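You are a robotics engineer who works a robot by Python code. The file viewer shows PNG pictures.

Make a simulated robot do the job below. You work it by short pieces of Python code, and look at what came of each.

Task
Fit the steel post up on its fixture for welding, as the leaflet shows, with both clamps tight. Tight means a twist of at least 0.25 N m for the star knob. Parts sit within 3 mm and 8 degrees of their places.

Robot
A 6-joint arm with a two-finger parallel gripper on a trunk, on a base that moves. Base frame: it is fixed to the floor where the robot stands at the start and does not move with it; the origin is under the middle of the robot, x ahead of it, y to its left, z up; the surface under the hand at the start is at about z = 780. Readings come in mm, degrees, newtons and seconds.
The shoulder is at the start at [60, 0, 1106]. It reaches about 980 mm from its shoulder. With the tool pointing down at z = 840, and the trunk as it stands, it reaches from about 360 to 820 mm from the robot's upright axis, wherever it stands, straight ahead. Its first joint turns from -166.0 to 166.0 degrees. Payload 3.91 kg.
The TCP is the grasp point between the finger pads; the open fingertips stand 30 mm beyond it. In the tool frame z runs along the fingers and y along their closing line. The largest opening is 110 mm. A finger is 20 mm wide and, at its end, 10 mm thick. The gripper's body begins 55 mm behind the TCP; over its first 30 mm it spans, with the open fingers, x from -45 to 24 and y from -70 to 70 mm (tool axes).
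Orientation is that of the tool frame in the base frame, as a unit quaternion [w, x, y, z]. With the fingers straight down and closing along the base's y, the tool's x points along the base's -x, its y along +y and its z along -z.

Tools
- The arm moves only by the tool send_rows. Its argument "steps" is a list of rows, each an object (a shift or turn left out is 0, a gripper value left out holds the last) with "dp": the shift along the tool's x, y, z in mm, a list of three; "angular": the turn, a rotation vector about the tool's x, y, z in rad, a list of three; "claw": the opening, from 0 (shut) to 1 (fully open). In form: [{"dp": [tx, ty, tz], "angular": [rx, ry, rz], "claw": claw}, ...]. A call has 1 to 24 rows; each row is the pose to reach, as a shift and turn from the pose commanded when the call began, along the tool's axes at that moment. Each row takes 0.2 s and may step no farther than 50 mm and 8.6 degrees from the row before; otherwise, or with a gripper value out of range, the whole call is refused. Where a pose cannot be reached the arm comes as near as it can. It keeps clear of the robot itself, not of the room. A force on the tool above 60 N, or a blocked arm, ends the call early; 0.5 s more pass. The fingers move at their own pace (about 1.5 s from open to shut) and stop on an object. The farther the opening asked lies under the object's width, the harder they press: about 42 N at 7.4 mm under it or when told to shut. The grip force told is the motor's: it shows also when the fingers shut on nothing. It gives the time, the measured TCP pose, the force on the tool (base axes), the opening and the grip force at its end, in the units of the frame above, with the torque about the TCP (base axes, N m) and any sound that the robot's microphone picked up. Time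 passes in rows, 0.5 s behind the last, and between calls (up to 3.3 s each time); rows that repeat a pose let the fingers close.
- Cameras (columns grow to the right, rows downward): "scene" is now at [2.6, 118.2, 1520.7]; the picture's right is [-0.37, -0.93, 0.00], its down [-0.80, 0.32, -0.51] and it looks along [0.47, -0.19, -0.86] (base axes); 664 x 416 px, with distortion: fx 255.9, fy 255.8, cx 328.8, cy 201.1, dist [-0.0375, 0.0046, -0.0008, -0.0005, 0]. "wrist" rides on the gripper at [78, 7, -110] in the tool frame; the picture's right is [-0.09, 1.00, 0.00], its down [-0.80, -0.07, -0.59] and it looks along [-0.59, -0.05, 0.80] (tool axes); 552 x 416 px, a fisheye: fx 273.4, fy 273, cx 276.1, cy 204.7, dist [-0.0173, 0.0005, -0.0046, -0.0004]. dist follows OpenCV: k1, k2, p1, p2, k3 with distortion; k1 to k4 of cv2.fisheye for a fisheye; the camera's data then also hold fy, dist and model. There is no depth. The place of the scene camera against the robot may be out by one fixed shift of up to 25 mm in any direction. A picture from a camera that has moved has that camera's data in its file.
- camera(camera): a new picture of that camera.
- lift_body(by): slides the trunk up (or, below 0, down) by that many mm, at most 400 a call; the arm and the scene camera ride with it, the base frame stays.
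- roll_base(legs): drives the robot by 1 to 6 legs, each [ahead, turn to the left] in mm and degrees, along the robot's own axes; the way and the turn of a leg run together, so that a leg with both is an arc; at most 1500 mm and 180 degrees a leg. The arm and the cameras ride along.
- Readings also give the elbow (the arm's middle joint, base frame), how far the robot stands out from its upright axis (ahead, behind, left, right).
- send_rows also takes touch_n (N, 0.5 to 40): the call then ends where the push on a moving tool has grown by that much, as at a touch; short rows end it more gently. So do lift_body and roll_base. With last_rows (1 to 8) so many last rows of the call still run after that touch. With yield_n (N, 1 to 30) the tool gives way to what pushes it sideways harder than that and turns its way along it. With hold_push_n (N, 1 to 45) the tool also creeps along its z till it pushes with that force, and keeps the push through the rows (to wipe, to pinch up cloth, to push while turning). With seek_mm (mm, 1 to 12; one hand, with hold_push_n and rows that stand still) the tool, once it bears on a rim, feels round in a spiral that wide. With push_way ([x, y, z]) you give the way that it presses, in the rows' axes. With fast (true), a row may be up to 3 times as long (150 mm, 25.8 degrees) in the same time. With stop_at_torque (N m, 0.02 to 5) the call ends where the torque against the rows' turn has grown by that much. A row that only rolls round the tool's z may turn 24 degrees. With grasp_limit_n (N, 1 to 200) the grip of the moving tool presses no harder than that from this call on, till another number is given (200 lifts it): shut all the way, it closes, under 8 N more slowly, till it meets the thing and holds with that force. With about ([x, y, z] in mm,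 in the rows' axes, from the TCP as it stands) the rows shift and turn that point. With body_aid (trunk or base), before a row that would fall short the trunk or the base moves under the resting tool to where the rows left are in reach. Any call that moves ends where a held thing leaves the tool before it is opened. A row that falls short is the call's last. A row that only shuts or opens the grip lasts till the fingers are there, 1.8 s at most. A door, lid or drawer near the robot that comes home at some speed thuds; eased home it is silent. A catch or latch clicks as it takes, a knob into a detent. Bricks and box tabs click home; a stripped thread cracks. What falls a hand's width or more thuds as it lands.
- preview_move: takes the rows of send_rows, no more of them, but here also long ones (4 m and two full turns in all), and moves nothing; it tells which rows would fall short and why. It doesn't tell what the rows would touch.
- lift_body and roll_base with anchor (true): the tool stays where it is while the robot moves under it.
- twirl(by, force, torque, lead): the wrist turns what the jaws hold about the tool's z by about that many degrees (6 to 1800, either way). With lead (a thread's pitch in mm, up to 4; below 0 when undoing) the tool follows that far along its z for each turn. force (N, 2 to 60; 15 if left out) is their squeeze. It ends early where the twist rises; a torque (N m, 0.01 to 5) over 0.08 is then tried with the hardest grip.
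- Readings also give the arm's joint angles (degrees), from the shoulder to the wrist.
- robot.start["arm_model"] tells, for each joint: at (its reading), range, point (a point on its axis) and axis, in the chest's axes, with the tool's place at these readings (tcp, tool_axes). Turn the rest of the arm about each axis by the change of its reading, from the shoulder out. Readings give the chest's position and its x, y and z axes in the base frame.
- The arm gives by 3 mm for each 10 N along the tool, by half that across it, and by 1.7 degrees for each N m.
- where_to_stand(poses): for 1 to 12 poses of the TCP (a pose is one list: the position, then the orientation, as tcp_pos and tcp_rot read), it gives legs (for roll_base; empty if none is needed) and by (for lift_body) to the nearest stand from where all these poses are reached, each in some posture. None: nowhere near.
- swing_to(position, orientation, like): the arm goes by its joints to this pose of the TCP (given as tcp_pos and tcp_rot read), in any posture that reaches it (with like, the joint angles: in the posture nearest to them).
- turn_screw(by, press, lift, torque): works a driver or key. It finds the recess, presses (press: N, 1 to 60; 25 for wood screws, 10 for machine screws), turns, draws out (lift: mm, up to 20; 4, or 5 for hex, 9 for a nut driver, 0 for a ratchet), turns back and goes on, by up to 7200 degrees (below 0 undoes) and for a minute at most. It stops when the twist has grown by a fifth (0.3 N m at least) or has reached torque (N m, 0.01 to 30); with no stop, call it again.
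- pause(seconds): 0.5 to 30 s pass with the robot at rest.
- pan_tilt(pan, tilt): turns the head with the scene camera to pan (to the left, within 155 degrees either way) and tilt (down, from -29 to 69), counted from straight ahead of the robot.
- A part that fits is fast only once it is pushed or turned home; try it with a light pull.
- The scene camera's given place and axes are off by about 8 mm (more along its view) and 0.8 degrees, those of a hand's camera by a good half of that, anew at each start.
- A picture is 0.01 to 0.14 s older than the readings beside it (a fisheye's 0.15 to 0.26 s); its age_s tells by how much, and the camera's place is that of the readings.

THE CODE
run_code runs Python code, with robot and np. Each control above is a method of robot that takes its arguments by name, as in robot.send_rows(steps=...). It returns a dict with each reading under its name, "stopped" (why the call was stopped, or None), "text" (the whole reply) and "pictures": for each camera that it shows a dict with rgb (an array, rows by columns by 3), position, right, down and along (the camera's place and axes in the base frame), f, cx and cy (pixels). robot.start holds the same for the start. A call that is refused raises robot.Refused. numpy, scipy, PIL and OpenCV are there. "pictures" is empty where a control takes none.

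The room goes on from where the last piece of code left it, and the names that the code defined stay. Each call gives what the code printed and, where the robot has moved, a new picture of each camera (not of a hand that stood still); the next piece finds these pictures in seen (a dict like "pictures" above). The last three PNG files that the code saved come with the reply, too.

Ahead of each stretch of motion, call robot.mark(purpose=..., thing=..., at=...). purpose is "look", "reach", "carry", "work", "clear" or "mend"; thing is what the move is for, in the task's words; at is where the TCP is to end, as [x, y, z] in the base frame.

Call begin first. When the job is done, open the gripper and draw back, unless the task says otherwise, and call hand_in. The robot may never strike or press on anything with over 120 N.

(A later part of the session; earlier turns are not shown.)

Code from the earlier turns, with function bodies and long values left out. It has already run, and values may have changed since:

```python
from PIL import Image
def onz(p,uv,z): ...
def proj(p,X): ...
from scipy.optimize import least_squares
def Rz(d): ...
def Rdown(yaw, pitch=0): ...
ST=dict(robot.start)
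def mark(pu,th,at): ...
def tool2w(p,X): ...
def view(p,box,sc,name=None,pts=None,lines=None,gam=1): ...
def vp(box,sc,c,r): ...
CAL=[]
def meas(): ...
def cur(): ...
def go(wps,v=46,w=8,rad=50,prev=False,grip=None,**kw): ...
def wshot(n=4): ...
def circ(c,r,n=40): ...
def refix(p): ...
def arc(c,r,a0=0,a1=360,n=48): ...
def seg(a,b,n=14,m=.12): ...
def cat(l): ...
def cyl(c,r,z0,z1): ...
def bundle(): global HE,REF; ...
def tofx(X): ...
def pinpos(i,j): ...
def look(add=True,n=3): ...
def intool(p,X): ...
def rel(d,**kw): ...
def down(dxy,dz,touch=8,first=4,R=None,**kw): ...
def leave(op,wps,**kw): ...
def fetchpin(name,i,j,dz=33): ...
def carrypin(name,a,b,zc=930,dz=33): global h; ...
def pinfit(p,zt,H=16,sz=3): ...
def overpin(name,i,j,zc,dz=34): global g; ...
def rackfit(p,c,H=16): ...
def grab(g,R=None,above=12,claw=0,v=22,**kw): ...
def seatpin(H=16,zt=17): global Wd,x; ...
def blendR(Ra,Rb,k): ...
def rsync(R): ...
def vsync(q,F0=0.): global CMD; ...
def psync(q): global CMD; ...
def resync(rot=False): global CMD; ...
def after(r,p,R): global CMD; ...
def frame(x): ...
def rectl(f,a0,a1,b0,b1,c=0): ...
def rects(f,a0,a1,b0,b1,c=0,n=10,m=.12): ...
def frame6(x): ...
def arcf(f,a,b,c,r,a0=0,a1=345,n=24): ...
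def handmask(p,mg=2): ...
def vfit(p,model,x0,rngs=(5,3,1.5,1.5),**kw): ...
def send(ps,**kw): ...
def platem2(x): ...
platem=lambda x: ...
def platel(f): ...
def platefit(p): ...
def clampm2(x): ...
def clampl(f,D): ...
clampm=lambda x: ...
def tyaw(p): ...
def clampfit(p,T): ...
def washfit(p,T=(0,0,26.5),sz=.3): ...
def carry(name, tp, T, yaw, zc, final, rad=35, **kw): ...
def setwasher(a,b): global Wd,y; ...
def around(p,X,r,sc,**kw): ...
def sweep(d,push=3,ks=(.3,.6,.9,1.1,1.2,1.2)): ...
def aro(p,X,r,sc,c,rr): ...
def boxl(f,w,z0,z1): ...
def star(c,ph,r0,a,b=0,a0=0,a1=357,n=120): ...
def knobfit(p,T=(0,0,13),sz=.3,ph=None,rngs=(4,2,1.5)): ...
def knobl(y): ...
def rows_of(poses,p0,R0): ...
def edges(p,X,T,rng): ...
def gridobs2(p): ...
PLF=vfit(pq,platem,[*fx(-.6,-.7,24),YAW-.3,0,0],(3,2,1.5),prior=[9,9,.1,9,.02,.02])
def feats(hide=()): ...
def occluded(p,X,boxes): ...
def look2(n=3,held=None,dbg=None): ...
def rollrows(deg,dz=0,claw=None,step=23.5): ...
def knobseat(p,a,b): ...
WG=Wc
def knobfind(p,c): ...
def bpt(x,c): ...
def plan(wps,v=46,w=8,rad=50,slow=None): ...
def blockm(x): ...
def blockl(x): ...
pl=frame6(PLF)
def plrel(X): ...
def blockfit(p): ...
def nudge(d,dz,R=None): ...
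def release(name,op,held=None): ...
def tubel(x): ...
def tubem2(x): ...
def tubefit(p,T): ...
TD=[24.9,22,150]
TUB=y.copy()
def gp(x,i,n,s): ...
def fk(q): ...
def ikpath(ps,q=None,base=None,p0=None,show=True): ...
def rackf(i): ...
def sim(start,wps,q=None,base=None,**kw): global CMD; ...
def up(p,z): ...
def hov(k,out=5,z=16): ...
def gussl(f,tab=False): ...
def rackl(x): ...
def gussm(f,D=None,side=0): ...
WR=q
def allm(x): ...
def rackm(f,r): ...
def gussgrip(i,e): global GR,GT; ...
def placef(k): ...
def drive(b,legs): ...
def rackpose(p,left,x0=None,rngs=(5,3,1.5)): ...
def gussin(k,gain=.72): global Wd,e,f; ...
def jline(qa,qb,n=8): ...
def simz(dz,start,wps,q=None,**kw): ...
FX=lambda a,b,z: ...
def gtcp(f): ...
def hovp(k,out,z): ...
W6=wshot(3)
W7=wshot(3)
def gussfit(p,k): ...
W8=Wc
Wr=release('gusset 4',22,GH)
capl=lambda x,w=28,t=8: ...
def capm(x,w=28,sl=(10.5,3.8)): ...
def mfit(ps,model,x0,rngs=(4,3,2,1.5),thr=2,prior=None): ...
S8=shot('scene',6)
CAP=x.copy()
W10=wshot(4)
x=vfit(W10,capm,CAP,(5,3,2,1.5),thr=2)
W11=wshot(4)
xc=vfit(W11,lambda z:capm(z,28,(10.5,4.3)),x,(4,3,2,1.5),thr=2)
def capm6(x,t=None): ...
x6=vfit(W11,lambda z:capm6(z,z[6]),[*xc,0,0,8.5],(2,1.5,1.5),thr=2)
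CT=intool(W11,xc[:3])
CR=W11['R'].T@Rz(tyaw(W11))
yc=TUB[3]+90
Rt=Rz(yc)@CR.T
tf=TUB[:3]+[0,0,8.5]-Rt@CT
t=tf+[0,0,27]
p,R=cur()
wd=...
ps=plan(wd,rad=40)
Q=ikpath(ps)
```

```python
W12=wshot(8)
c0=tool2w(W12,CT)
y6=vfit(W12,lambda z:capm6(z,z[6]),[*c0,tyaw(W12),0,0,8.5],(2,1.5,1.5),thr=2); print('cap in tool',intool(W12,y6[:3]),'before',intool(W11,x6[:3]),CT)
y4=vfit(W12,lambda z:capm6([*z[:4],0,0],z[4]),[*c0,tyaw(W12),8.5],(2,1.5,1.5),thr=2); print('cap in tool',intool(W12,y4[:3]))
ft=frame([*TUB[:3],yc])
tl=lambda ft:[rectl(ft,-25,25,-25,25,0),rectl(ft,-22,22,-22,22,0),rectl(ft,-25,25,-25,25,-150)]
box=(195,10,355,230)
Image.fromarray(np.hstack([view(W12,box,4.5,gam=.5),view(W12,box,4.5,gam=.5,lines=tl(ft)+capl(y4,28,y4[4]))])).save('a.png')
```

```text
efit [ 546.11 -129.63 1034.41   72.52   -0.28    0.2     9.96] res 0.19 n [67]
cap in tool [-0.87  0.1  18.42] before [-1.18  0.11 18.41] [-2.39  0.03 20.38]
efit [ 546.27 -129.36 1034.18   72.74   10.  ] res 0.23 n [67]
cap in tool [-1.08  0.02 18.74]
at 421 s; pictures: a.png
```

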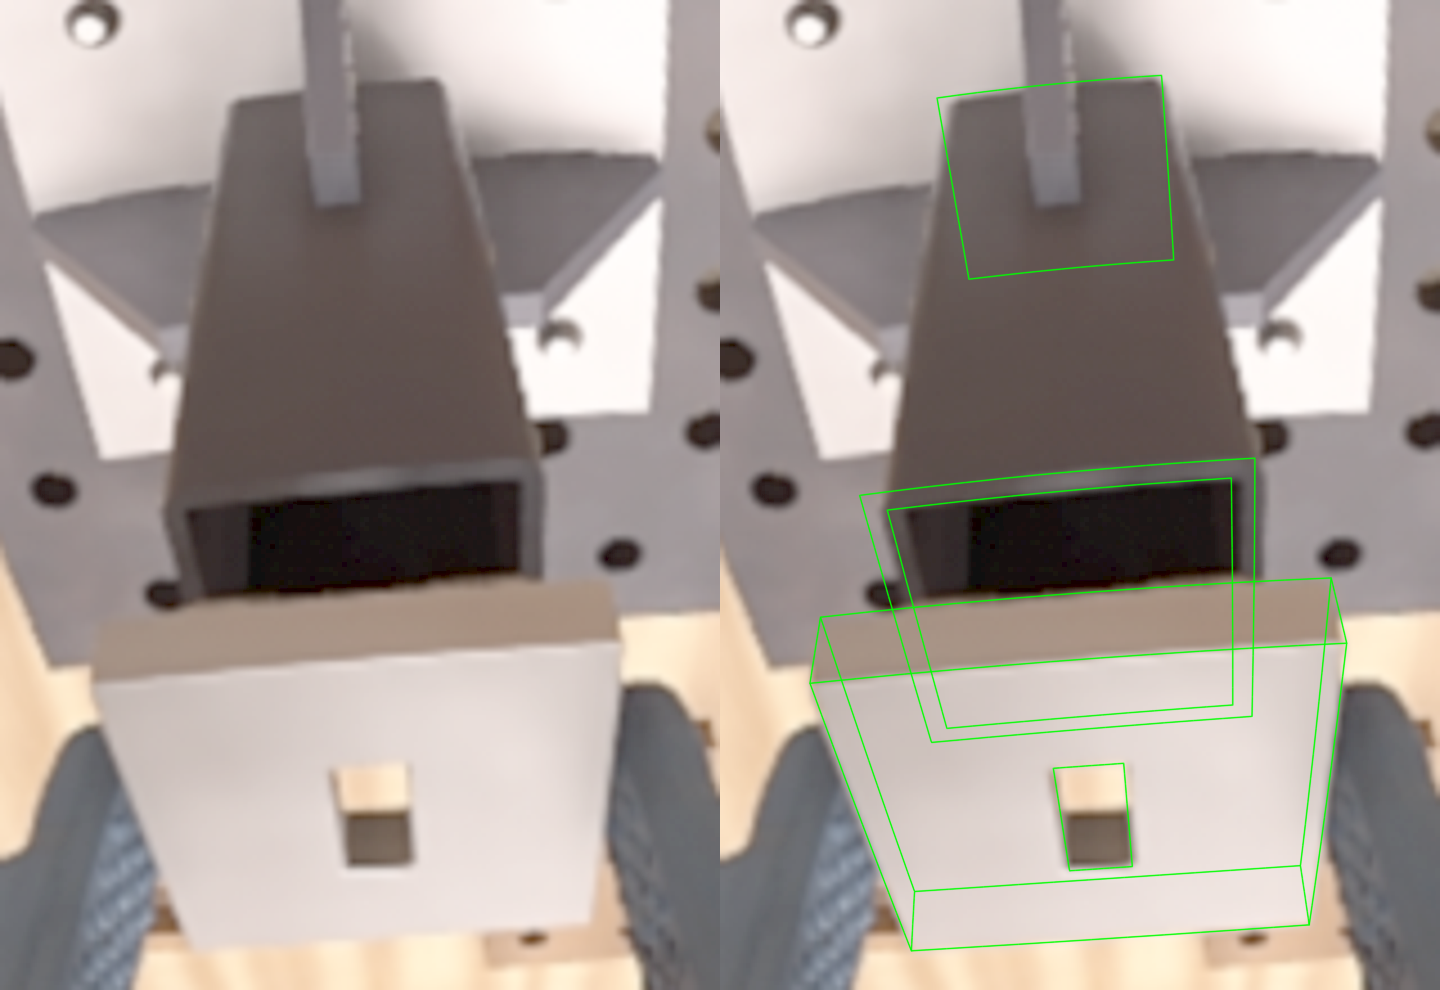

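```python
CH=(-32,32,-30,30,5,42)
Wc=look2(8,held=CH,dbg='d.png')
def rimm(z,a1=-8):
    f=frame(z[:4]); w,wi=z[4:6] if len(z)>4 else (24.9,22)
    return cat([seg(f(-wi,-wi),f(-wi,wi),20),seg(f(-wi,-wi),f(a1,-wi),10),seg(f(-wi,wi),f(a1,wi),10),seg(f(-wi,-w),f(a1,-w),10),seg(f(-wi,w),f(a1,w),10)])
def gamma(p,g=.5):
    q=dict(p); q['rgb']=(255*(p['rgb']/255.)**g).astype(np.uint8); return q
Wg=gamma(Wc)
z=vfit(Wg,lambda z:rimm([z[0],z[1],998.1,z[2],z[3],z[4]]),[TUB[0],TUB[1],yc,24.9,22],(2.5,2,1.5),thr=2)
z2=vfit(Wg,rimm,[z[0],z[1],998.1,z[2]],(2,1.5),thr=2)
y4=vfit(Wc,lambda z:capm6([*z[:4],0,0],10),[*tool2w(Wc,[-1,0,18.5]),tyaw(Wc)],(2,1.5,1.5),thr=2); print('cap in tool',intool(Wc,y4[:3]))
print('tube in plate',plrel([z[0],z[1],998]),plrel(z2[:3]),'cap',plrel(y4[:3]))
box=(205,95,345,185)
view(Wg,box,10,'a.png',lines=tl(frame(z2))+capl(y4,28,10))
```

```text
look2 n 227 res 0.13 d [ 1.18 -1.62  1.48  0.15  0.08 -0.02] fx [ -0.7  -10.31 228.72] ypr [ 73.21 -20.25  -0.01]
efit [ 547.94 -129.37   73.32   24.81   21.7 ] res 0.12 n [60]
efit [ 548.26 -128.26  997.02   73.59] res 0.15 n [59]
efit [ 547.33 -131.13 1035.83   72.71] res 0.23 n [69]
cap in tool [-0.93  0.06 18.52]
tube in plate [ -0.1   -0.53 149.85] [ -0.12   0.62 148.87] cap [ -0.19  -2.4  187.67]
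at 421 s; pictures: d.png, a.png
```

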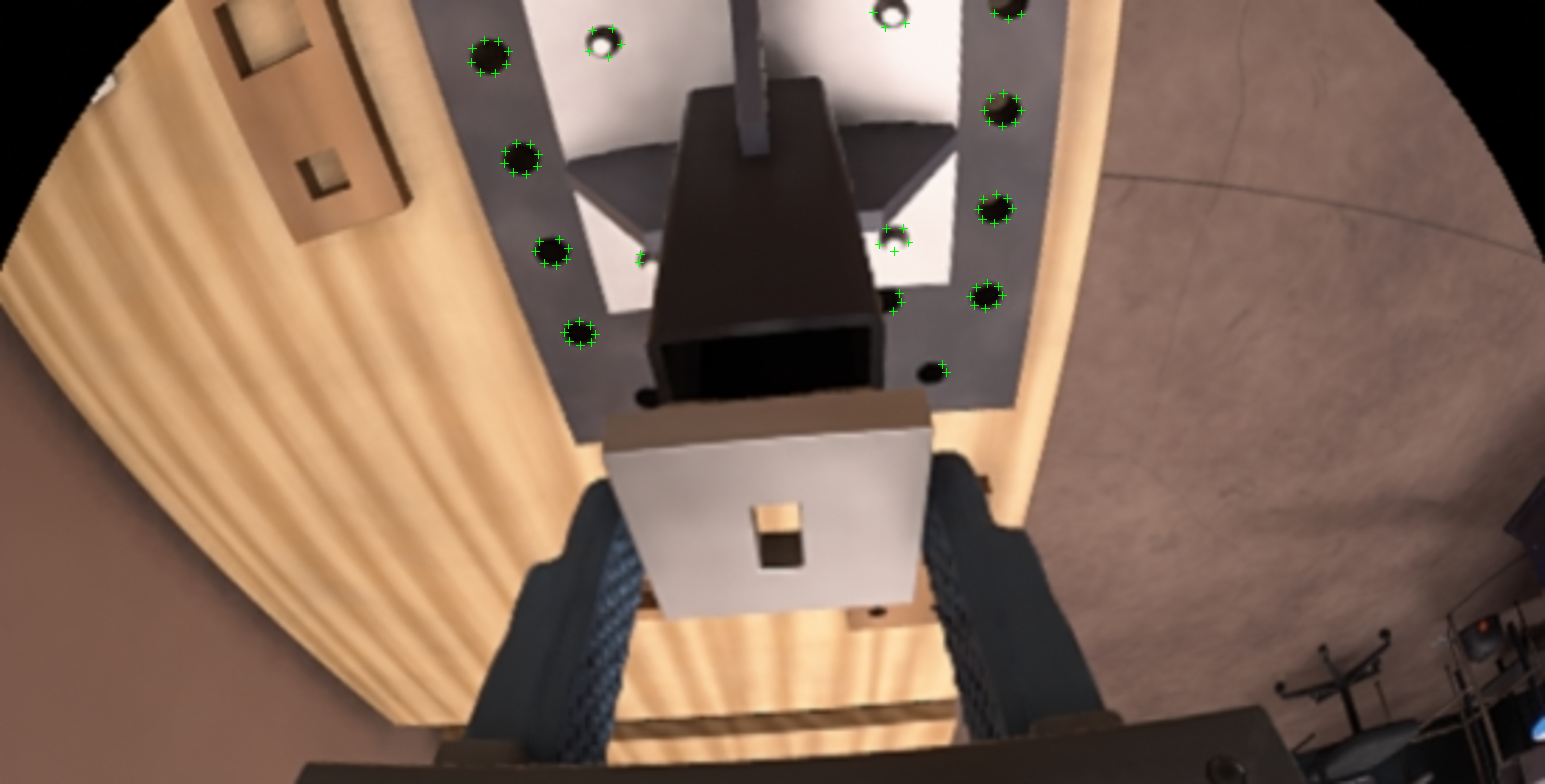

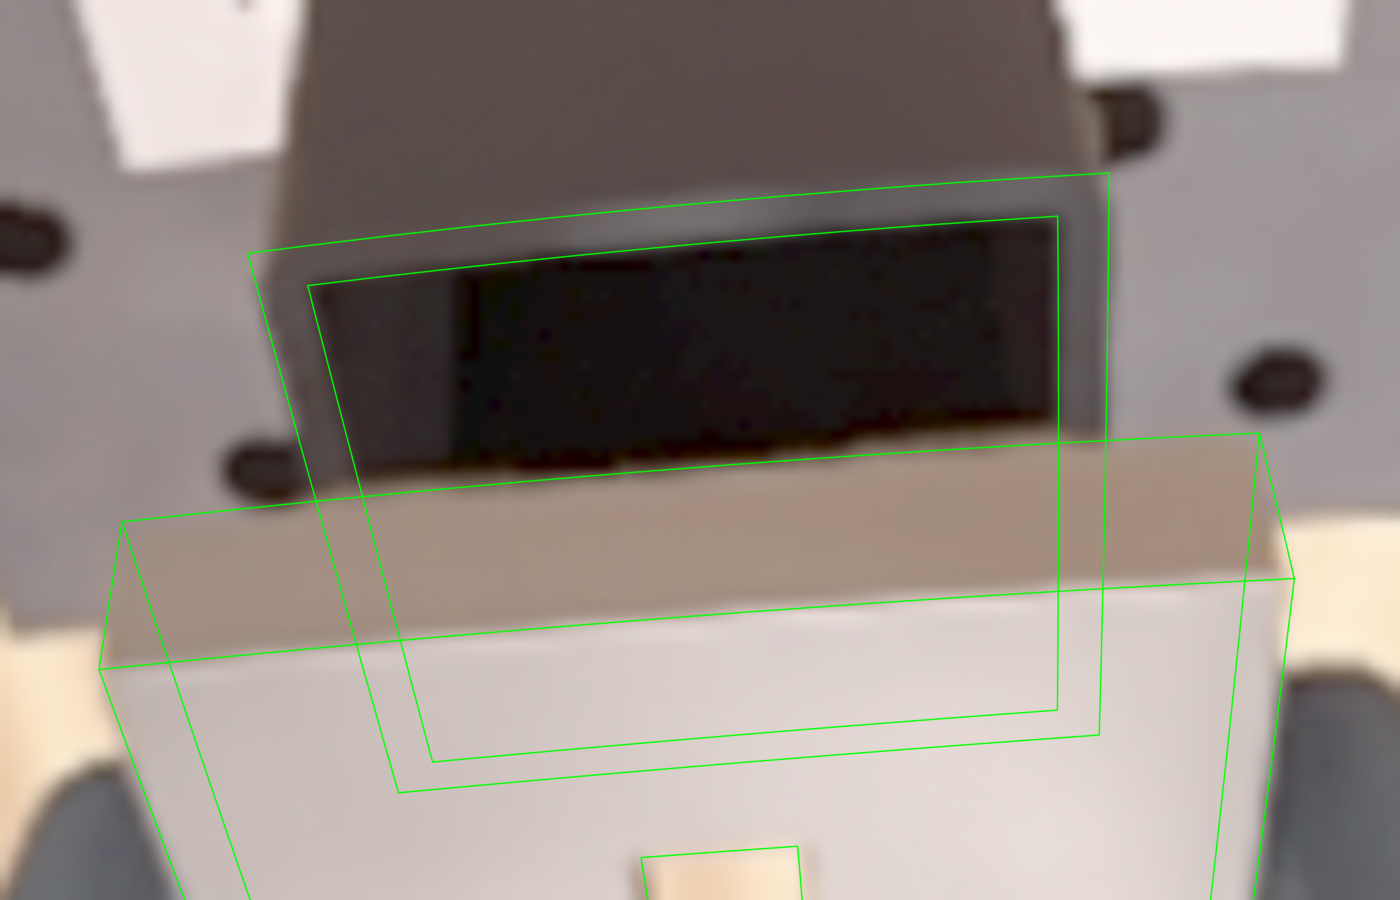

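```python
CT=np.array([-1.5,0.05,19.0]); TT=pl(-0.1,-0.3,150)
def caperr(p):
    e=tool2w(p,CT)-(TT+[0,0,10]); print('cap err (u,v,z)',e@Rz(PLF[3]),'yaw',tyaw(p)-73.7); return e
e=caperr(Wc); psync(Wc); p,R=cur()
nudge(-e*.75,e[2]-14,R=Rz(.45)@Wc['R'])
```

```text
cap err (u,v,z) [-0.08 -1.4  27.42] yaw -0.49385852667951724
t 421.9 pos [545.9, -136.0, 1036.3] ypr [ 73.74 -19.99  -0.02] F [-0.8, 0.1, -3.6] M [-0.03, -0.01, 0.02] w 55.9 g 42.6 stop None
    ["joints allow a turn about the tool's z of: [250.0, -90.0]"]
    meas-cmd [ 0.27  1.13 -3.16] [-0.25  0.06  0.08]
at 422 s; pictures: scene, wrist
```

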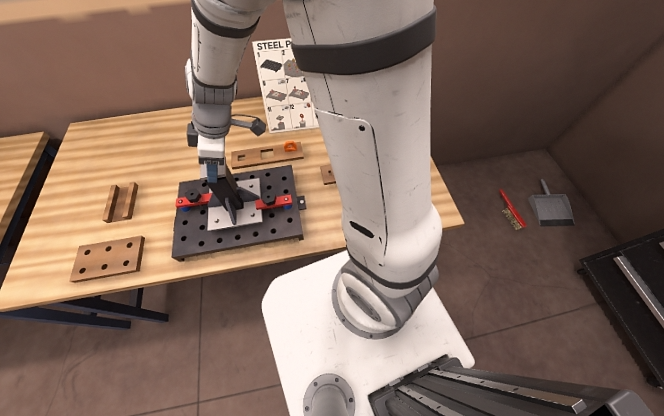

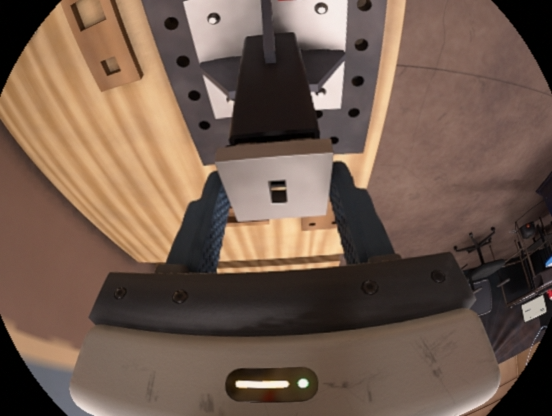

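```python
Wd=look2(6,held=CH); e=caperr(Wd)
view(gamma(Wd),(205,95,345,185),10,'a.png',lines=tl(frame([*TT,73.5])))
```

```text
look2 n 223 res 0.11 d [-0.52 -2.06  2.25  0.15  0.03  0.  ] fx [ -0.62 -10.22 214.39] ypr [ 73.74 -20.16   0.03]
cap err (u,v,z) [-0.09 -1.33 13.08] yaw 0.04157986537514091
at 422 s; pictures: a.png
```

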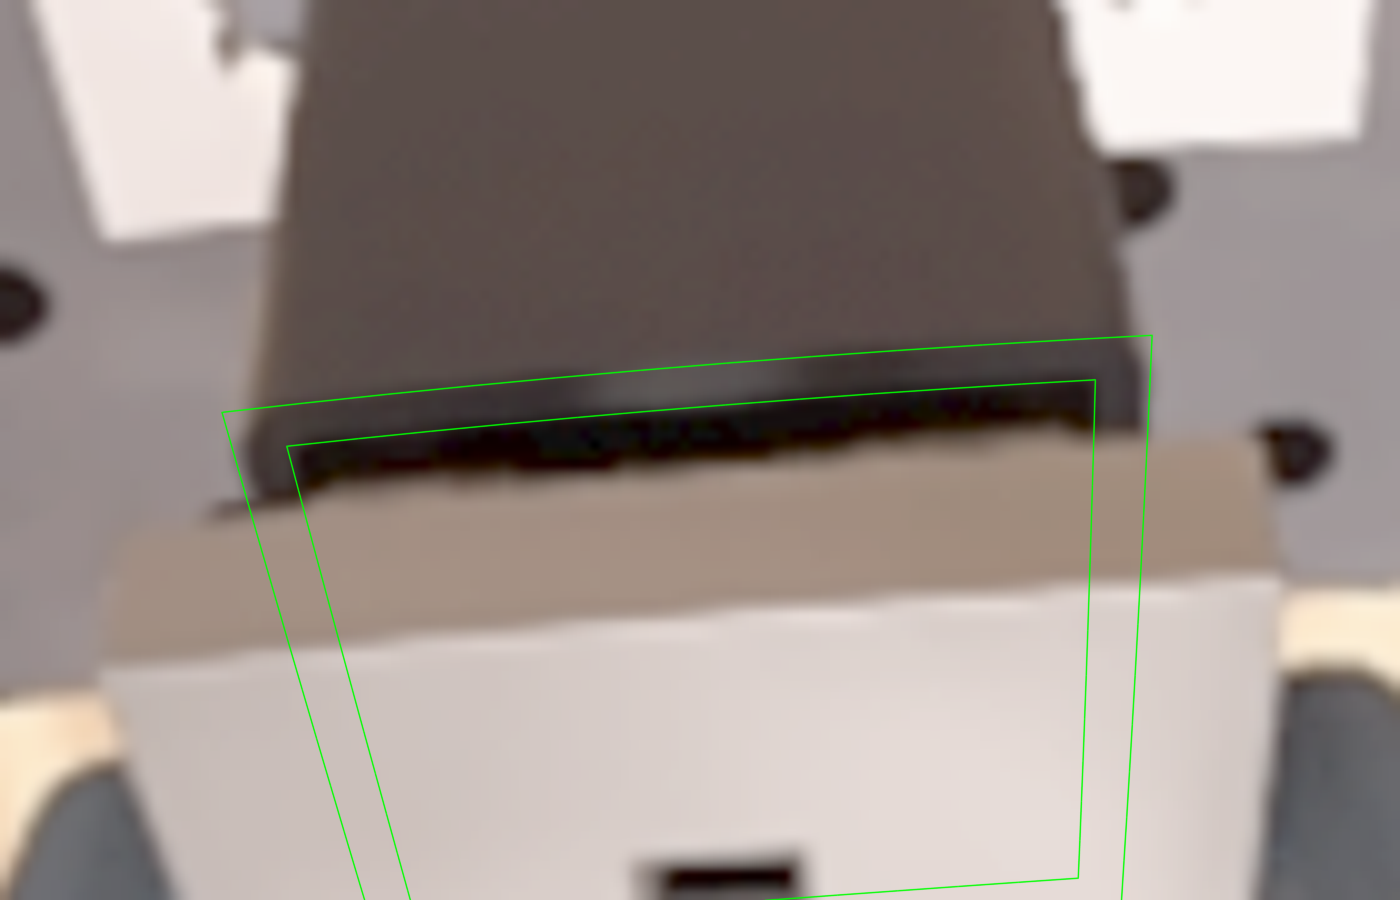

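```python
psync(Wd); down(-e*.8,e[2]+2.5,touch=6,first=.6)
Wd=look2(4,held=CH); e=caperr(Wd)
y6=vfit(Wd,lambda z:capm6(z,10),[*tool2w(Wd,CT),tyaw(Wd),0,0],(2,1.5,1.5),thr=2); print('cap in tool',intool(Wd,y6[:3]),plrel(y6[:3]))
```

```text
t 423.6 pos [545.8, -136.8, 1025.0] ypr [ 73.66 -20.25  -0.05] F [-0.6, 0.4, -1.1] M [-0.01, 0.0, 0.02] w 55.9 g 42.1 stop stopped in row 5: the force on the tool changed by as much as was asked; the commanded pose now lies on the row's line, as far along as the tool got
    ["joints allow a turn about the tool's z of: [250.0, -90.0]", "stopped in row 5: the force on the tool changed by as much as was asked; the commanded pose now lies on the row's line, as far along as the tool got"]
look2 n 221 res 0.12 d [ 0.09 -0.57 -0.04  0.21  0.04  0.05] fx [ -0.32  -9.42 200.8 ] ypr [ 73.65 -20.47   0.05]
cap err (u,v,z) [ 0.22 -0.44 -0.47] yaw -0.05261288417561616
efit [ 548.25 -129.24 1007.15   73.27   -0.28   -0.7 ] res 0.22 n [69]
cap in tool [-1.71  0.01 19.65] [  0.16  -0.32 158.99]
at 424 s; pictures: scene, wrist
```

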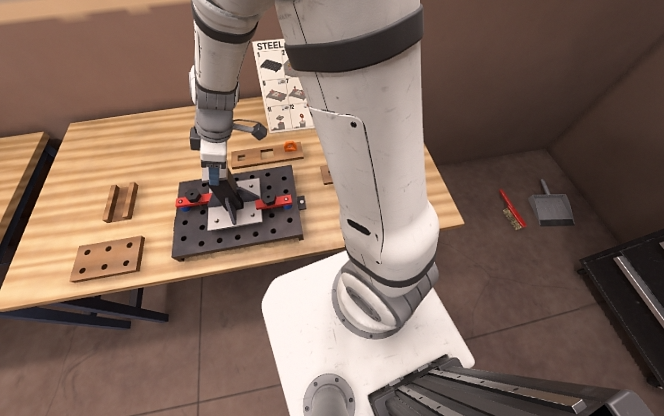

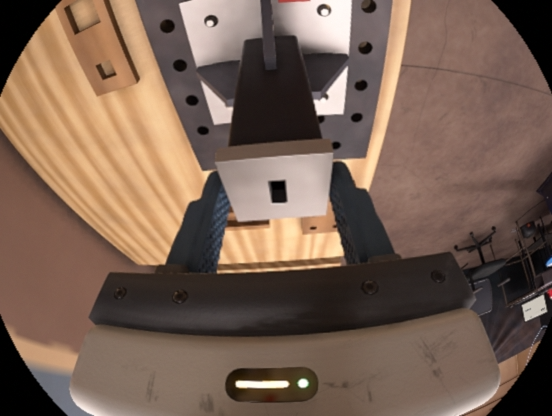

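```python
Wcap=release('cap plate',70,CH)
CAPF=vfit(Wcap,lambda z:capm6(z,10),y6,(2,1.5,1.5),thr=2); print(plrel(CAPF[:3]))
L0=np.array([712,-372,810.])
PS=[W6,W7,W8,Wr,refix(CAL[17]),refix(CAL[18])]
ims=[around(p,L0,30,8,pts=[L0]) for p in PS]
Image.fromarray(np.vstack([np.hstack(ims[:3]),np.hstack(ims[3:])])).save('a.png')
print([np.round(p['position']) for p in PS])
cands=[(n,v) for n,v in list(globals().items()) if isinstance(v,dict) and 'rgb' in v and 'tcp' in v]
for n,v in cands:
    u=proj(v,L0)[0]; d=np.linalg.norm(v['position']-L0)
    if 20<u[0]<530 and 10<u[1]<255 and d<330: print(n,u.round(),round(d),v['position'].round())
```

```text
t 424.1 pos [546.0, -136.8, 1024.8] ypr [ 73.74 -20.15  -0.  ] F [0.0, 0.0, -0.8] M [-0.02, -0.01, -0.01] w 69.6 g 0.1 stop None
    ['mean force: [-0.01, -0.31, -0.6]', "joints allow a turn about the tool's z of: [250.0, -90.0]"]
    meas-cmd [ 0.2  0.  -0.2] [-0.09  0.05  0.09]
look2 n 223 res 0.12 d [ 0.03 -0.25  0.04  0.19 -0.   -0.01] fx [ -0.28  -9.07 200.69] ypr [ 73.65 -20.41   0.03]
efit [ 548.08 -129.54 1007.58   73.03   -0.59   -0.34] res 0.14 n [90]
[  0.08  -0.66 159.43]
refix 11 [-0.12 -0.31  0.66  0.05 -0.05 -0.07] 0.04
refix 11 [-0.16 -0.2   0.11  0.06  0.03  0.04] 0.04
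[array([ 392., -555., 1003.]), array([ 391., -556.,  905.]), array([382., -73., 975.]), array([387., -75., 960.]), array([ 625.,   23., 1023.]), array([ 467., -296., 1022.])]
WG [477. 216.] 250 [ 580. -530.  952.]
WGc [477. 216.] 250 [ 580. -530.  952.]
WR [384. 183.] 314 [ 429. -402.  942.]
at 424 s; pictures: scene, wrist, a.png
```

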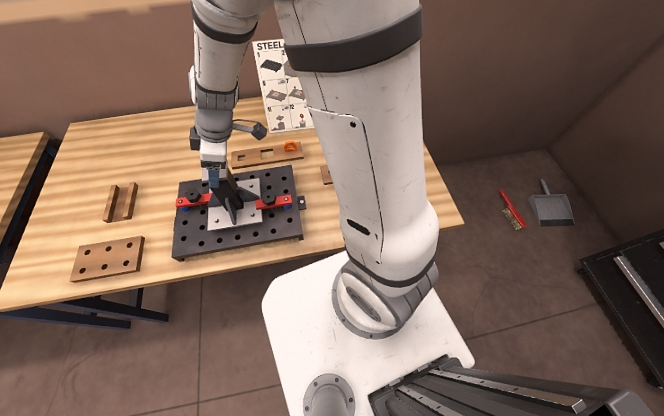

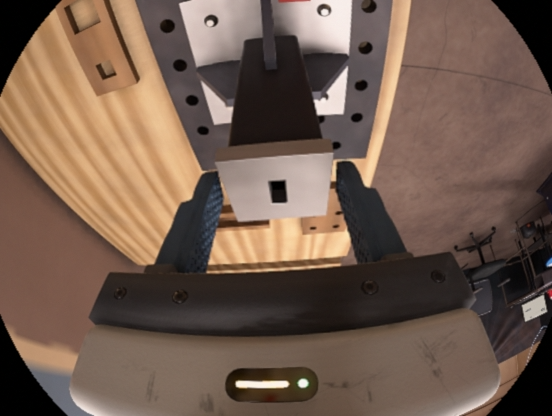

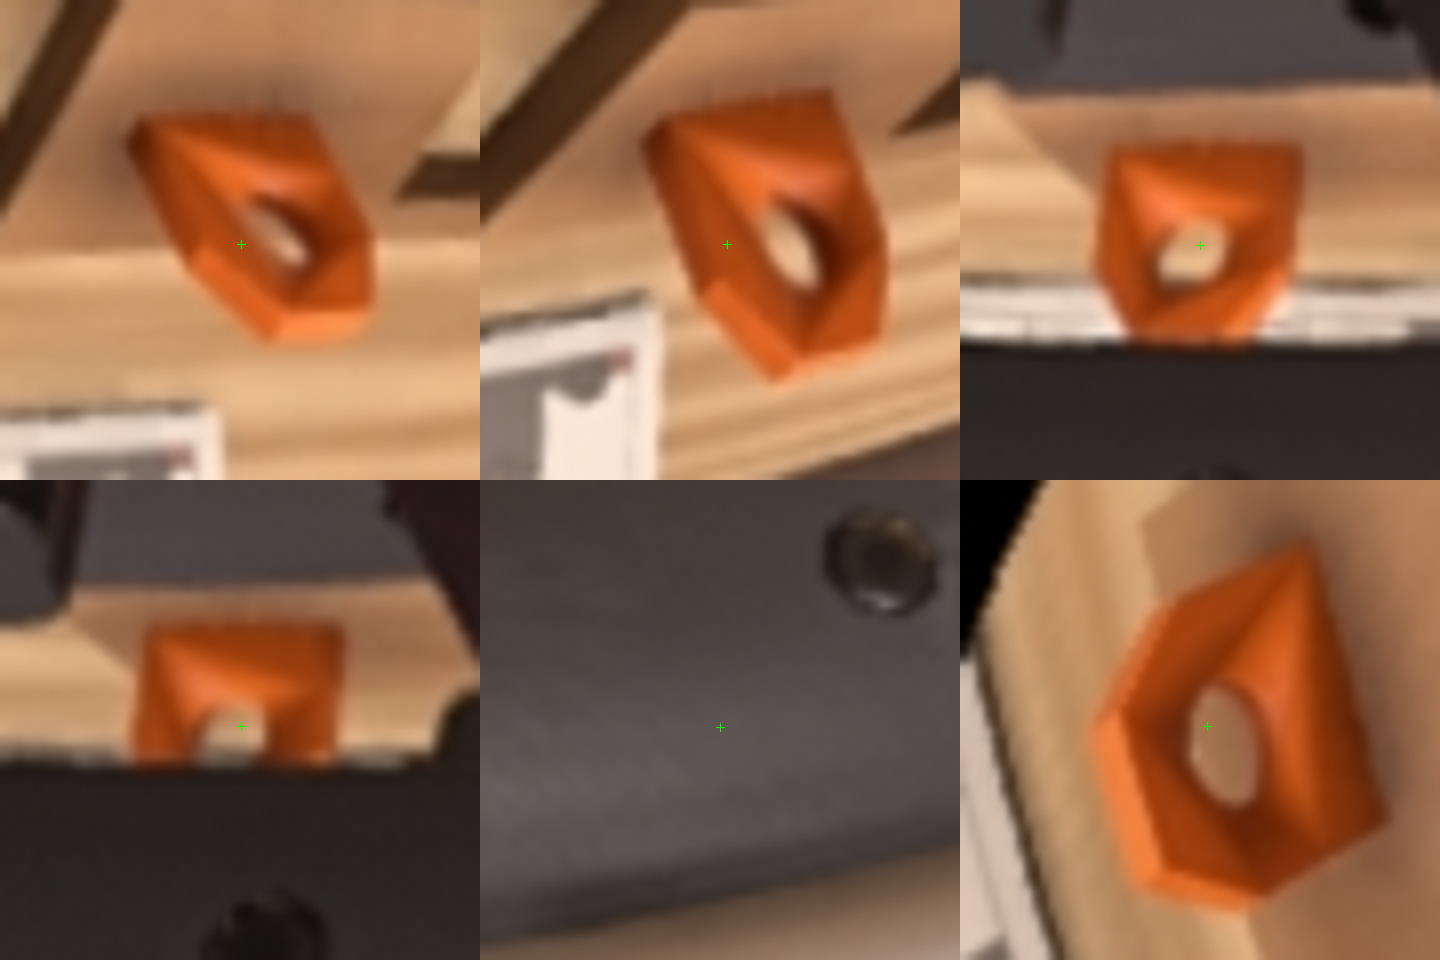

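```python
def cp(p,c,r):
    u=np.round(proj(p,L0)[0]).astype(int); return vp((u[0]-30,u[1]-30),8,c,r)
OB=[(PS[0],[(148,116),(307,112),(372,238),(372,305),(290,313),(205,243)]),
    (PS[1],[(188,117),(352,90),(405,235),(402,332),(320,355),(242,277)]),
    (PS[2],[(152,148),(342,142),(330,268),None,None,(135,268)]),
    (PS[5],[(350,60),(427,340),(302,417),(205,395),(162,232),(220,115)])]
prof=lambda D:[(-D[0],0),(D[0],0),(D[0],D[1]),(D[2],D[3]),(-D[2],D[3]),(-D[0],D[1])]
def res(z):
    f=frame(z[:4]); P_=prof(z[4:8]); r=[]
    for i,(p,us) in enumerate(OB):
        for (a,c),u in zip(P_,us):
            if u is not None: r+=list(proj(p,f(a,4,c))[0]+z[8+2*i:10+2*i]-cp(p,*u))
    return np.r_[r,z[8:]*.3]
s=least_squares(res,[712,-372,792,74,20,30,12,45]+[0]*8); print(s.x,np.abs(s.fun).mean())
LUG=s.x[:4].copy(); LD=s.x[4:8].copy()
def lugl(f,D=None,t=4,hz=26,hr=9):
    D=LD if D is None else D; P_=prof(D); P_=P_+P_[:1]; th=np.linspace(0,2*np.pi,30)
    return [np.vstack([np.linspace(f(a,b,c),f(a2,b,c2),8) for (a,c),(a2,c2) in zip(P_,P_[1:])]) for b in(-t,t)]+[np.linspace(f(a,-t,c),f(a,t,c),3) for a,c in P_]+[np.array([f(hr*np.cos(a),t,hz+hr*np.sin(a)) for a in th])]
ims=[around(p,L0,30,8,lines=lugl(frame(LUG))) for p in [PS[0],PS[1],PS[2],WR,WG,PS[5]]]
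Image.fromarray(np.vstack([np.hstack(ims[:3]),np.hstack(ims[3:])])).save('a.png'); print(tofx(LUG[:3]),tofx(np.array([837,-334,780.])))
```

```text
[ 705.78 -365.25  791.71   73.22   21.75   27.54   11.13   42.85   -1.9    -0.61    0.72   -0.17   -0.42    0.34   -0.01   -0.91] 0.2388778753944853
[ 216.57 -183.92  -32.44] [ 333.95 -117.45  -44.15]
at 424 s; pictures: a.png
```

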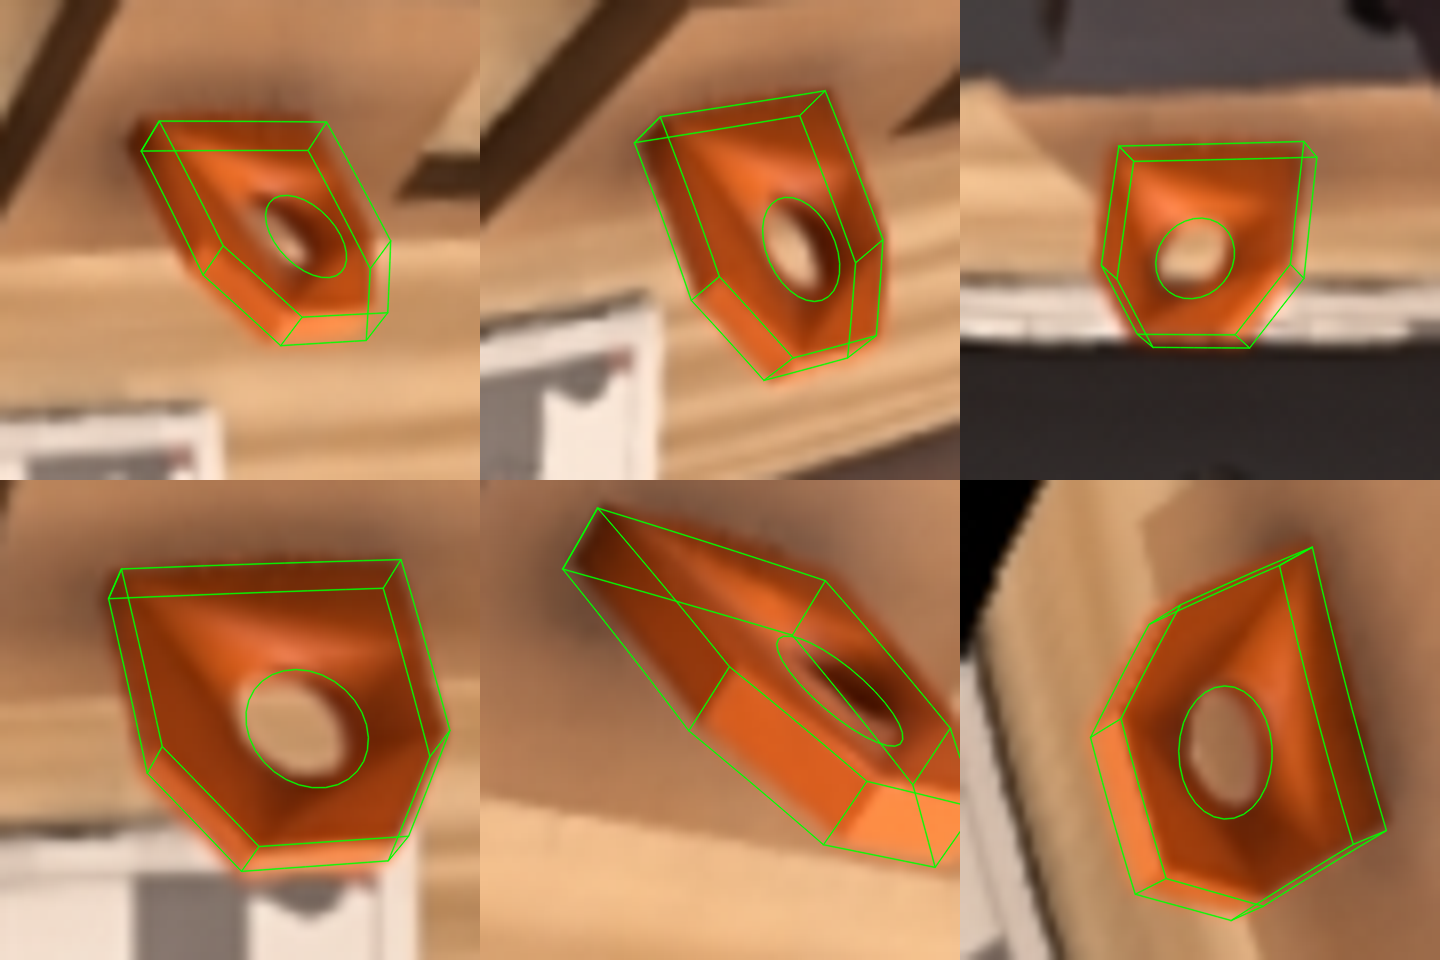

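```python
RL=Rdown(73.5,20); gl=frame(LUG)(-7,0,37.5)
p,R=cur()
we=[(p+[0,-3,48],R,70),(np.array([640,-270,1040.]),RL,26),(gl+[-3,-2,90],RL,26),(gl,RL,26)]
ps=plan(we,rad=35); Q=ikpath(ps)
for p_,R_,c in ps: print(tofx(p_).round(),c,end='; ')
assert Q[:,2].max()<143 and np.abs(Q[:,5]).max()<160 and Q[:,4].min()>15
mark('reach','lifting lug',gl); go(we,rad=35)
```

```text
n 15 end [   6.   52.   98.   37.   34. -117.] min [ -23.   13.   98.   28.   32. -117.] max [  6.  52. 126.  37.  44. -80.] step [5. 5. 4. 3. 4. 5.] err 0.0
[  0. -11. 227.] 70; [ 27. -33. 242.] 26; [ 62. -60. 233.] 26; [ 96. -87. 224.] 26; [ 128. -113.  209.] 26; [ 153. -136.  180.] 26; [ 176. -157.  148.] 26; [ 198. -179.  117.] 26; [ 213. -192.   78.] 26; [ 215. -192.   46.] 26; [ 216. -192.   27.] 26; [ 216. -191.   15.] 26; [ 216. -191.    9.] 26; [ 216. -191.    5.] 26; [ 216. -191.    5.] 26; t 427.2 pos [703.8, -371.7, 829.5] ypr [ 73.74 -20.15  -0.  ] F [-0.3, -0.6, 0.8] M [0.01, 0.01, 0.0] w 26.2 g 0.1 stop None
    ["joints allow a turn about the tool's z of: [290.0, -50.0]"]
    meas-cmd [0.04 0.25 0.29] [ 0.14 -0.04  0.24]
at 427 s; pictures: scene, wrist
```

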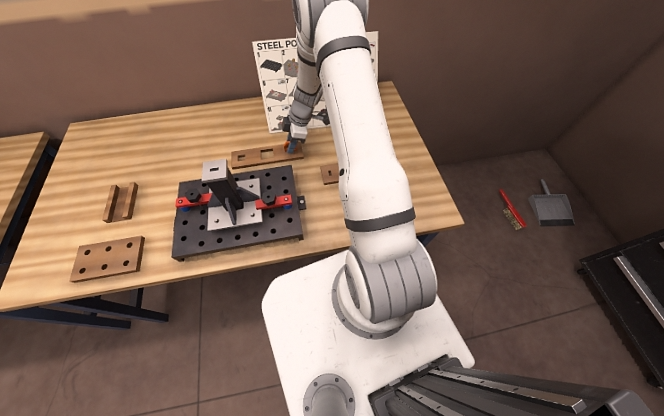

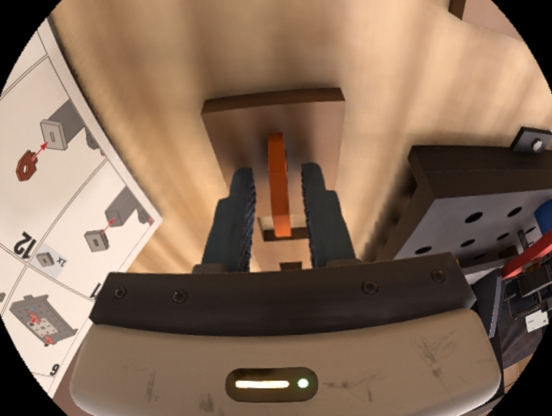

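```python
W13=wshot(5)
def lugm(f,D=None,t=4,zmax=99):
    D=LD if D is None else D; P_=[(-D[0],0),(-D[0],D[1]),(-D[2],D[3]),(D[2],D[3])]
    return cat([seg(f(a,b,c),f(a2,b,c2),10) for (a,c),(a2,c2) in zip(P_,P_[1:]) for b in(-t,t)]+[seg(f(a,-t,c),f(a,t,c),6,.25) for a,c in P_])
box=(215,110,335,280)
Image.fromarray(np.hstack([view(W13,box,5.5),view(W13,box,5.5,lines=lugl(frame(LUG)))])).save('a.png')
```

```text
at 427 s; pictures: a.png
```

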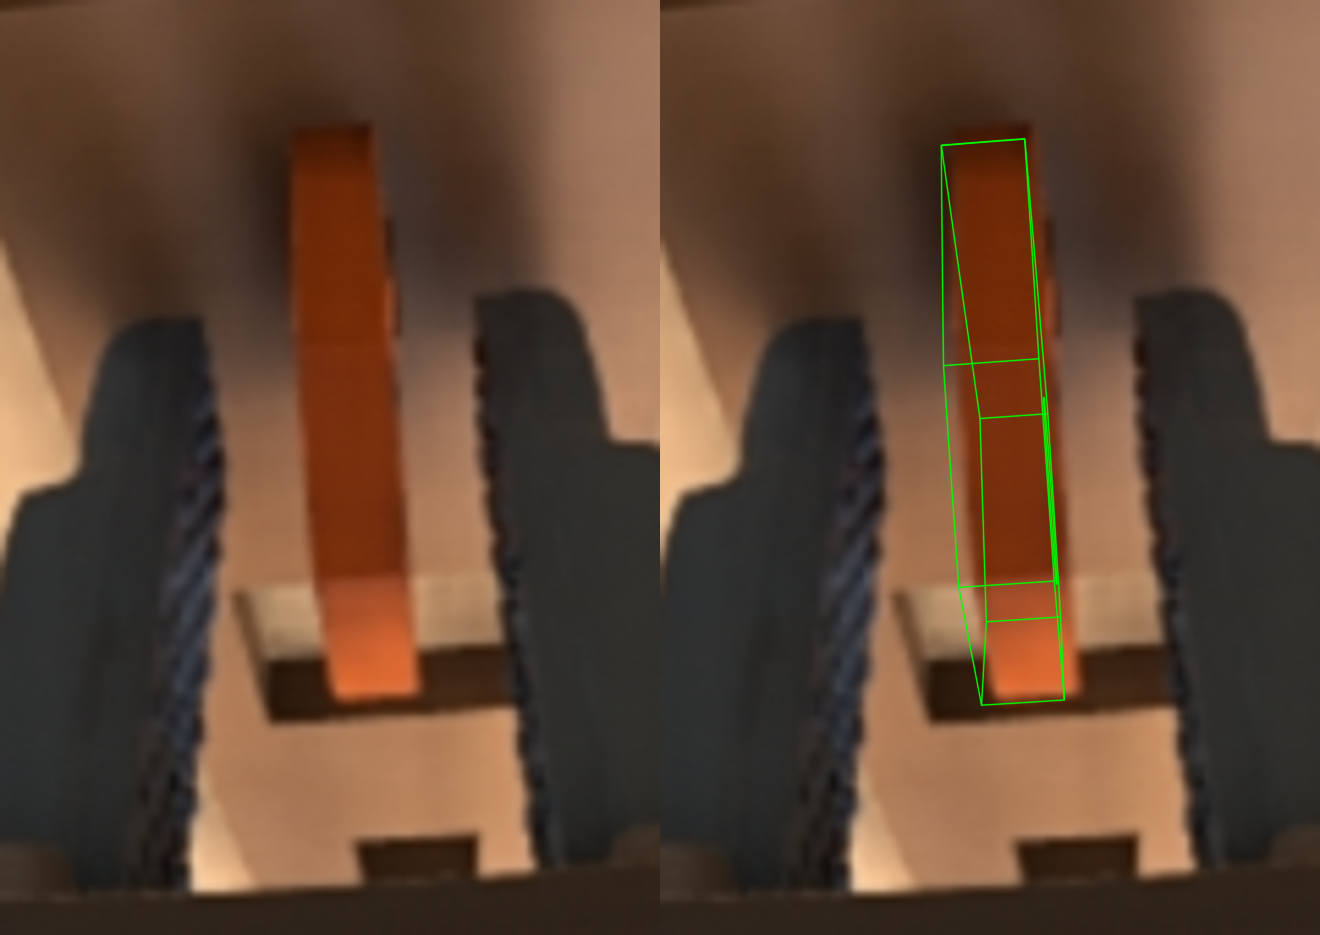

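```python
Wl=look2(6,dbg='d.png')
for W in(W13,Wl):
    z=vfit(W,lambda z:lugm(frame([z[0],z[1],791.6,z[2]]),[22,*z[3:6]],z[6]),[LUG[0]-1.5,LUG[1]-1,73.5,28,11,43,3.8],(4,2.5,1.5),thr=1.5,prior=[0,0,0,.3,.3,.3,0])
    print('lug foot in tool',intool(W,[z[0],z[1],791.6]))
im=view(W13,(0,90,170,300),5); Image.fromarray(im).rotate(-128,Image.BICUBIC,expand=False).save('b.png')
```

```text
look2 n 128 res 0.19 d [-0.49  0.17  1.37  0.08  0.   -0.01] fx [ 215.95 -190.64    6.71] ypr [ 73.72 -20.31  -0.02]
code14:31: RuntimeWarning: invalid value encountered in divide
  return np.concatenate(r+([] if prior is None else [.3*(x-x0)/np.array(prior)]))
code14:31: RuntimeWarning: divide by zero encountered in divide
  return np.concatenate(r+([] if prior is None else [.3*(x-x0)/np.array(prior)]))
Traceback (most recent call last):
  File "code176", line 3, in <module>
    z=vfit(W,lambda z:lugm(frame([z[0],z[1],791.6,z[2]]),[22,*z[3:6]],z[6]),[LUG[0]-1.5,LUG[1]-1,73.5,28,11,43,3.8],(4,2.5,1.5),thr=1.5,prior=[0,0,0,.3,.3,.3,0])
  File "code44", line 21, in vfit
    return efit(p,mm,x0,rngs,**kw)
  File "code14", line 32, in efit
    s_=least_squares(f,x,loss='cauchy',f_scale=.3*rng/1.5); x=s_.x
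ValueError: Residuals are not finite in the initial point.
at 427 s; pictures: d.png
```

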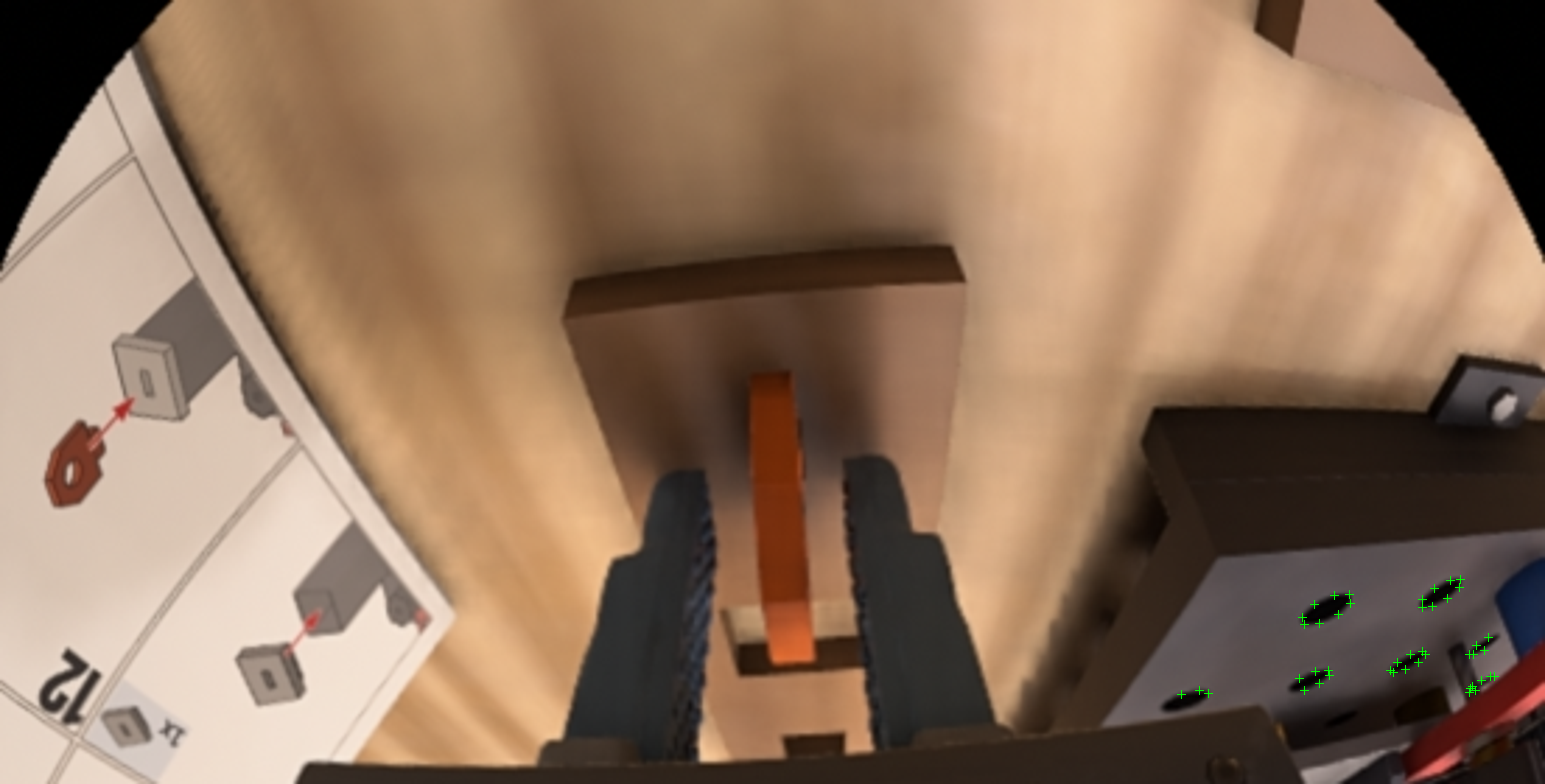

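```python
for W in(W13,Wl):
    z=vfit(W,lambda z:lugm(frame([z[0],z[1],791.6,z[2]]),[22,*z[3:6]],z[6]),[LUG[0]-1.5,LUG[1]-1,73.5,28,11,43,3.8],(4,2.5,1.5),thr=1.5,prior=[99,99,9,2,2,2,2])
    print('lug foot in tool',intool(W,[z[0],z[1],791.6]))
    # holder's near end: top and bottom edges give its thickness and width
    hm=lambda h:(lambda f:cat([seg(f(0,-h[3]),f(0,h[3]),16),seg(f(0,-h[3],-h[4]),f(0,h[3],-h[4]),16),seg(f(0,-h[3]),f(50,-h[3]),12),seg(f(0,h[3]),f(50,h[3]),12)]))(frame([h[0],h[1],791.6,h[2]]))
    a,b=onz(W,[202,114],791.6),onz(W,[344,100],791.6); h=vfit(W,hm,[*((a+b)/2)[:2],73.7,np.linalg.norm(a-b)/2,12],(3,2,1.5),thr=2)
    print('end to lug',(z[:2]-h[:2])@Rz(h[2])[:2,:2])
view(Wl,box,5.5,'a.png',lines=lugl(frame([z[0],z[1],791.6,z[2]]),[22,*z[3:6]],z[6]))
```

```text
efit [ 703.98 -366.44   73.65   27.48   10.87   43.34    4.07] res 0.12 n [84]
lug foot in tool [ 8.33  1.33 37.32]
efit [ 692.78 -404.89   73.88   35.6    12.63] res 0.12 n [56]
end to lug [40.04 -0.09]
efit [ 703.91 -365.03   73.63   27.8    11.02   43.99    4.11] res 0.12 n [84]
lug foot in tool [ 7.62  1.26 39.05]
efit [ 692.64 -403.79   73.94   36.03   12.77] res 0.13 n [56]
end to lug [40.36 -0.11]
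at 427 s; pictures: a.png
```

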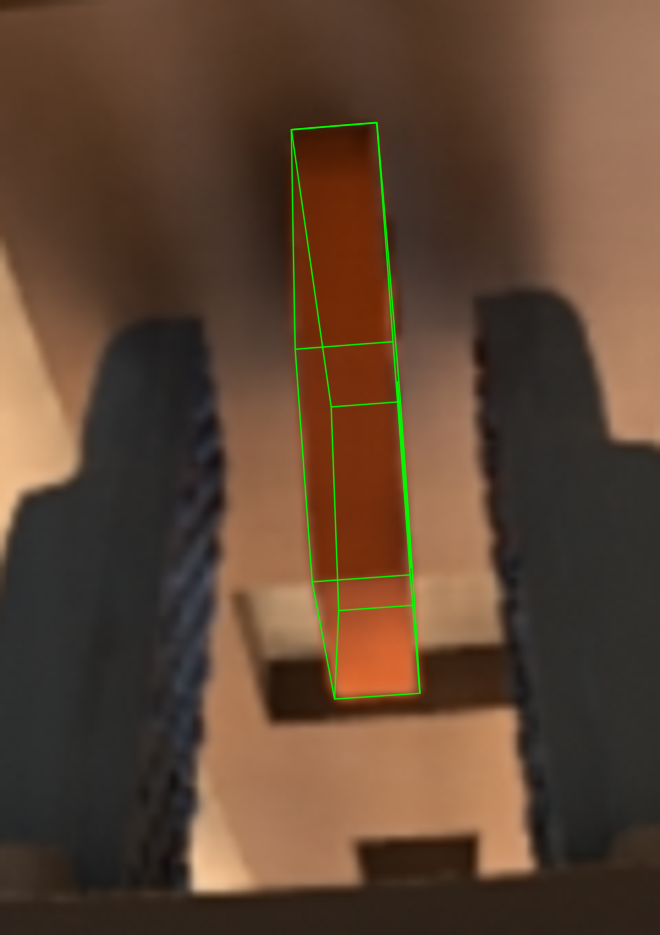

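```python
LD=np.array([22,27.85,11,44.]); LUG=np.array([z[0],z[1],791.6,z[2]])
psync(Wl); p,R=cur(); lat=R[:,1]*1.0
send([(p+lat,R,None),(p+lat,R,0)]); print(ST['width'])
W14=look2(6)
z=vfit(W14,lambda z:lugm(frame([z[0],z[1],791.6,z[2]]),None,4.1),[LUG[0],LUG[1],73.6],(3,2,1.5),thr=1.5)
h2=vfit(W14,lambda q:(lambda f:cat([seg(f(0,-36),f(0,36),16),seg(f(0,-36,-12.77),f(0,36,-12.77),16),seg(f(0,-36),f(50,-36),12),seg(f(0,36),f(50,36),12)]))(frame(q)),[h[0],h[1],791.6,h[2]],(3,2,1.5),thr=2)
z=vfit(W14,lambda z:lugm(frame([z[0],z[1],h2[2],z[2]]),None,4.1),z,(3,2,1.5),thr=1.5)
LT=intool(W14,[z[0],z[1],h2[2]]); LR=W14['R'].T@Rz(tyaw(W14)); print('LT',LT)
view(W14,box,5.5,'a.png',lines=lugl(frame([z[0],z[1],h2[2],z[2]])))
```

```text
t 428.1 pos [702.8, -370.4, 828.6] ypr [ 73.75 -19.83  -0.05] F [-0.5, -0.4, 0.0] M [0.01, -0.03, 0.01] w 7.5 g 41.7 stop None
    ["joints allow a turn about the tool's z of: [290.0, -50.0]"]
    meas-cmd [ 0.45  0.85 -2.27] [-0.21  0.01  0.17]
7.5
look2 n 124 res 0.18 d [-0.78 -0.22  0.45 -0.02  0.05 -0.04] fx [ 214.46 -190.12    4.89] ypr [ 73.66 -19.8    0.  ]
efit [ 702.84 -364.63   76.36] res 0.12 n [30]
efit [ 692.64 -403.91  791.94   73.84] res 0.12 n [56]
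efit [ 703.52 -365.23   74.05] res 0.23 n [32]
LT [ 7.31  0.08 36.81]
at 428 s; pictures: scene, wrist, a.png
```

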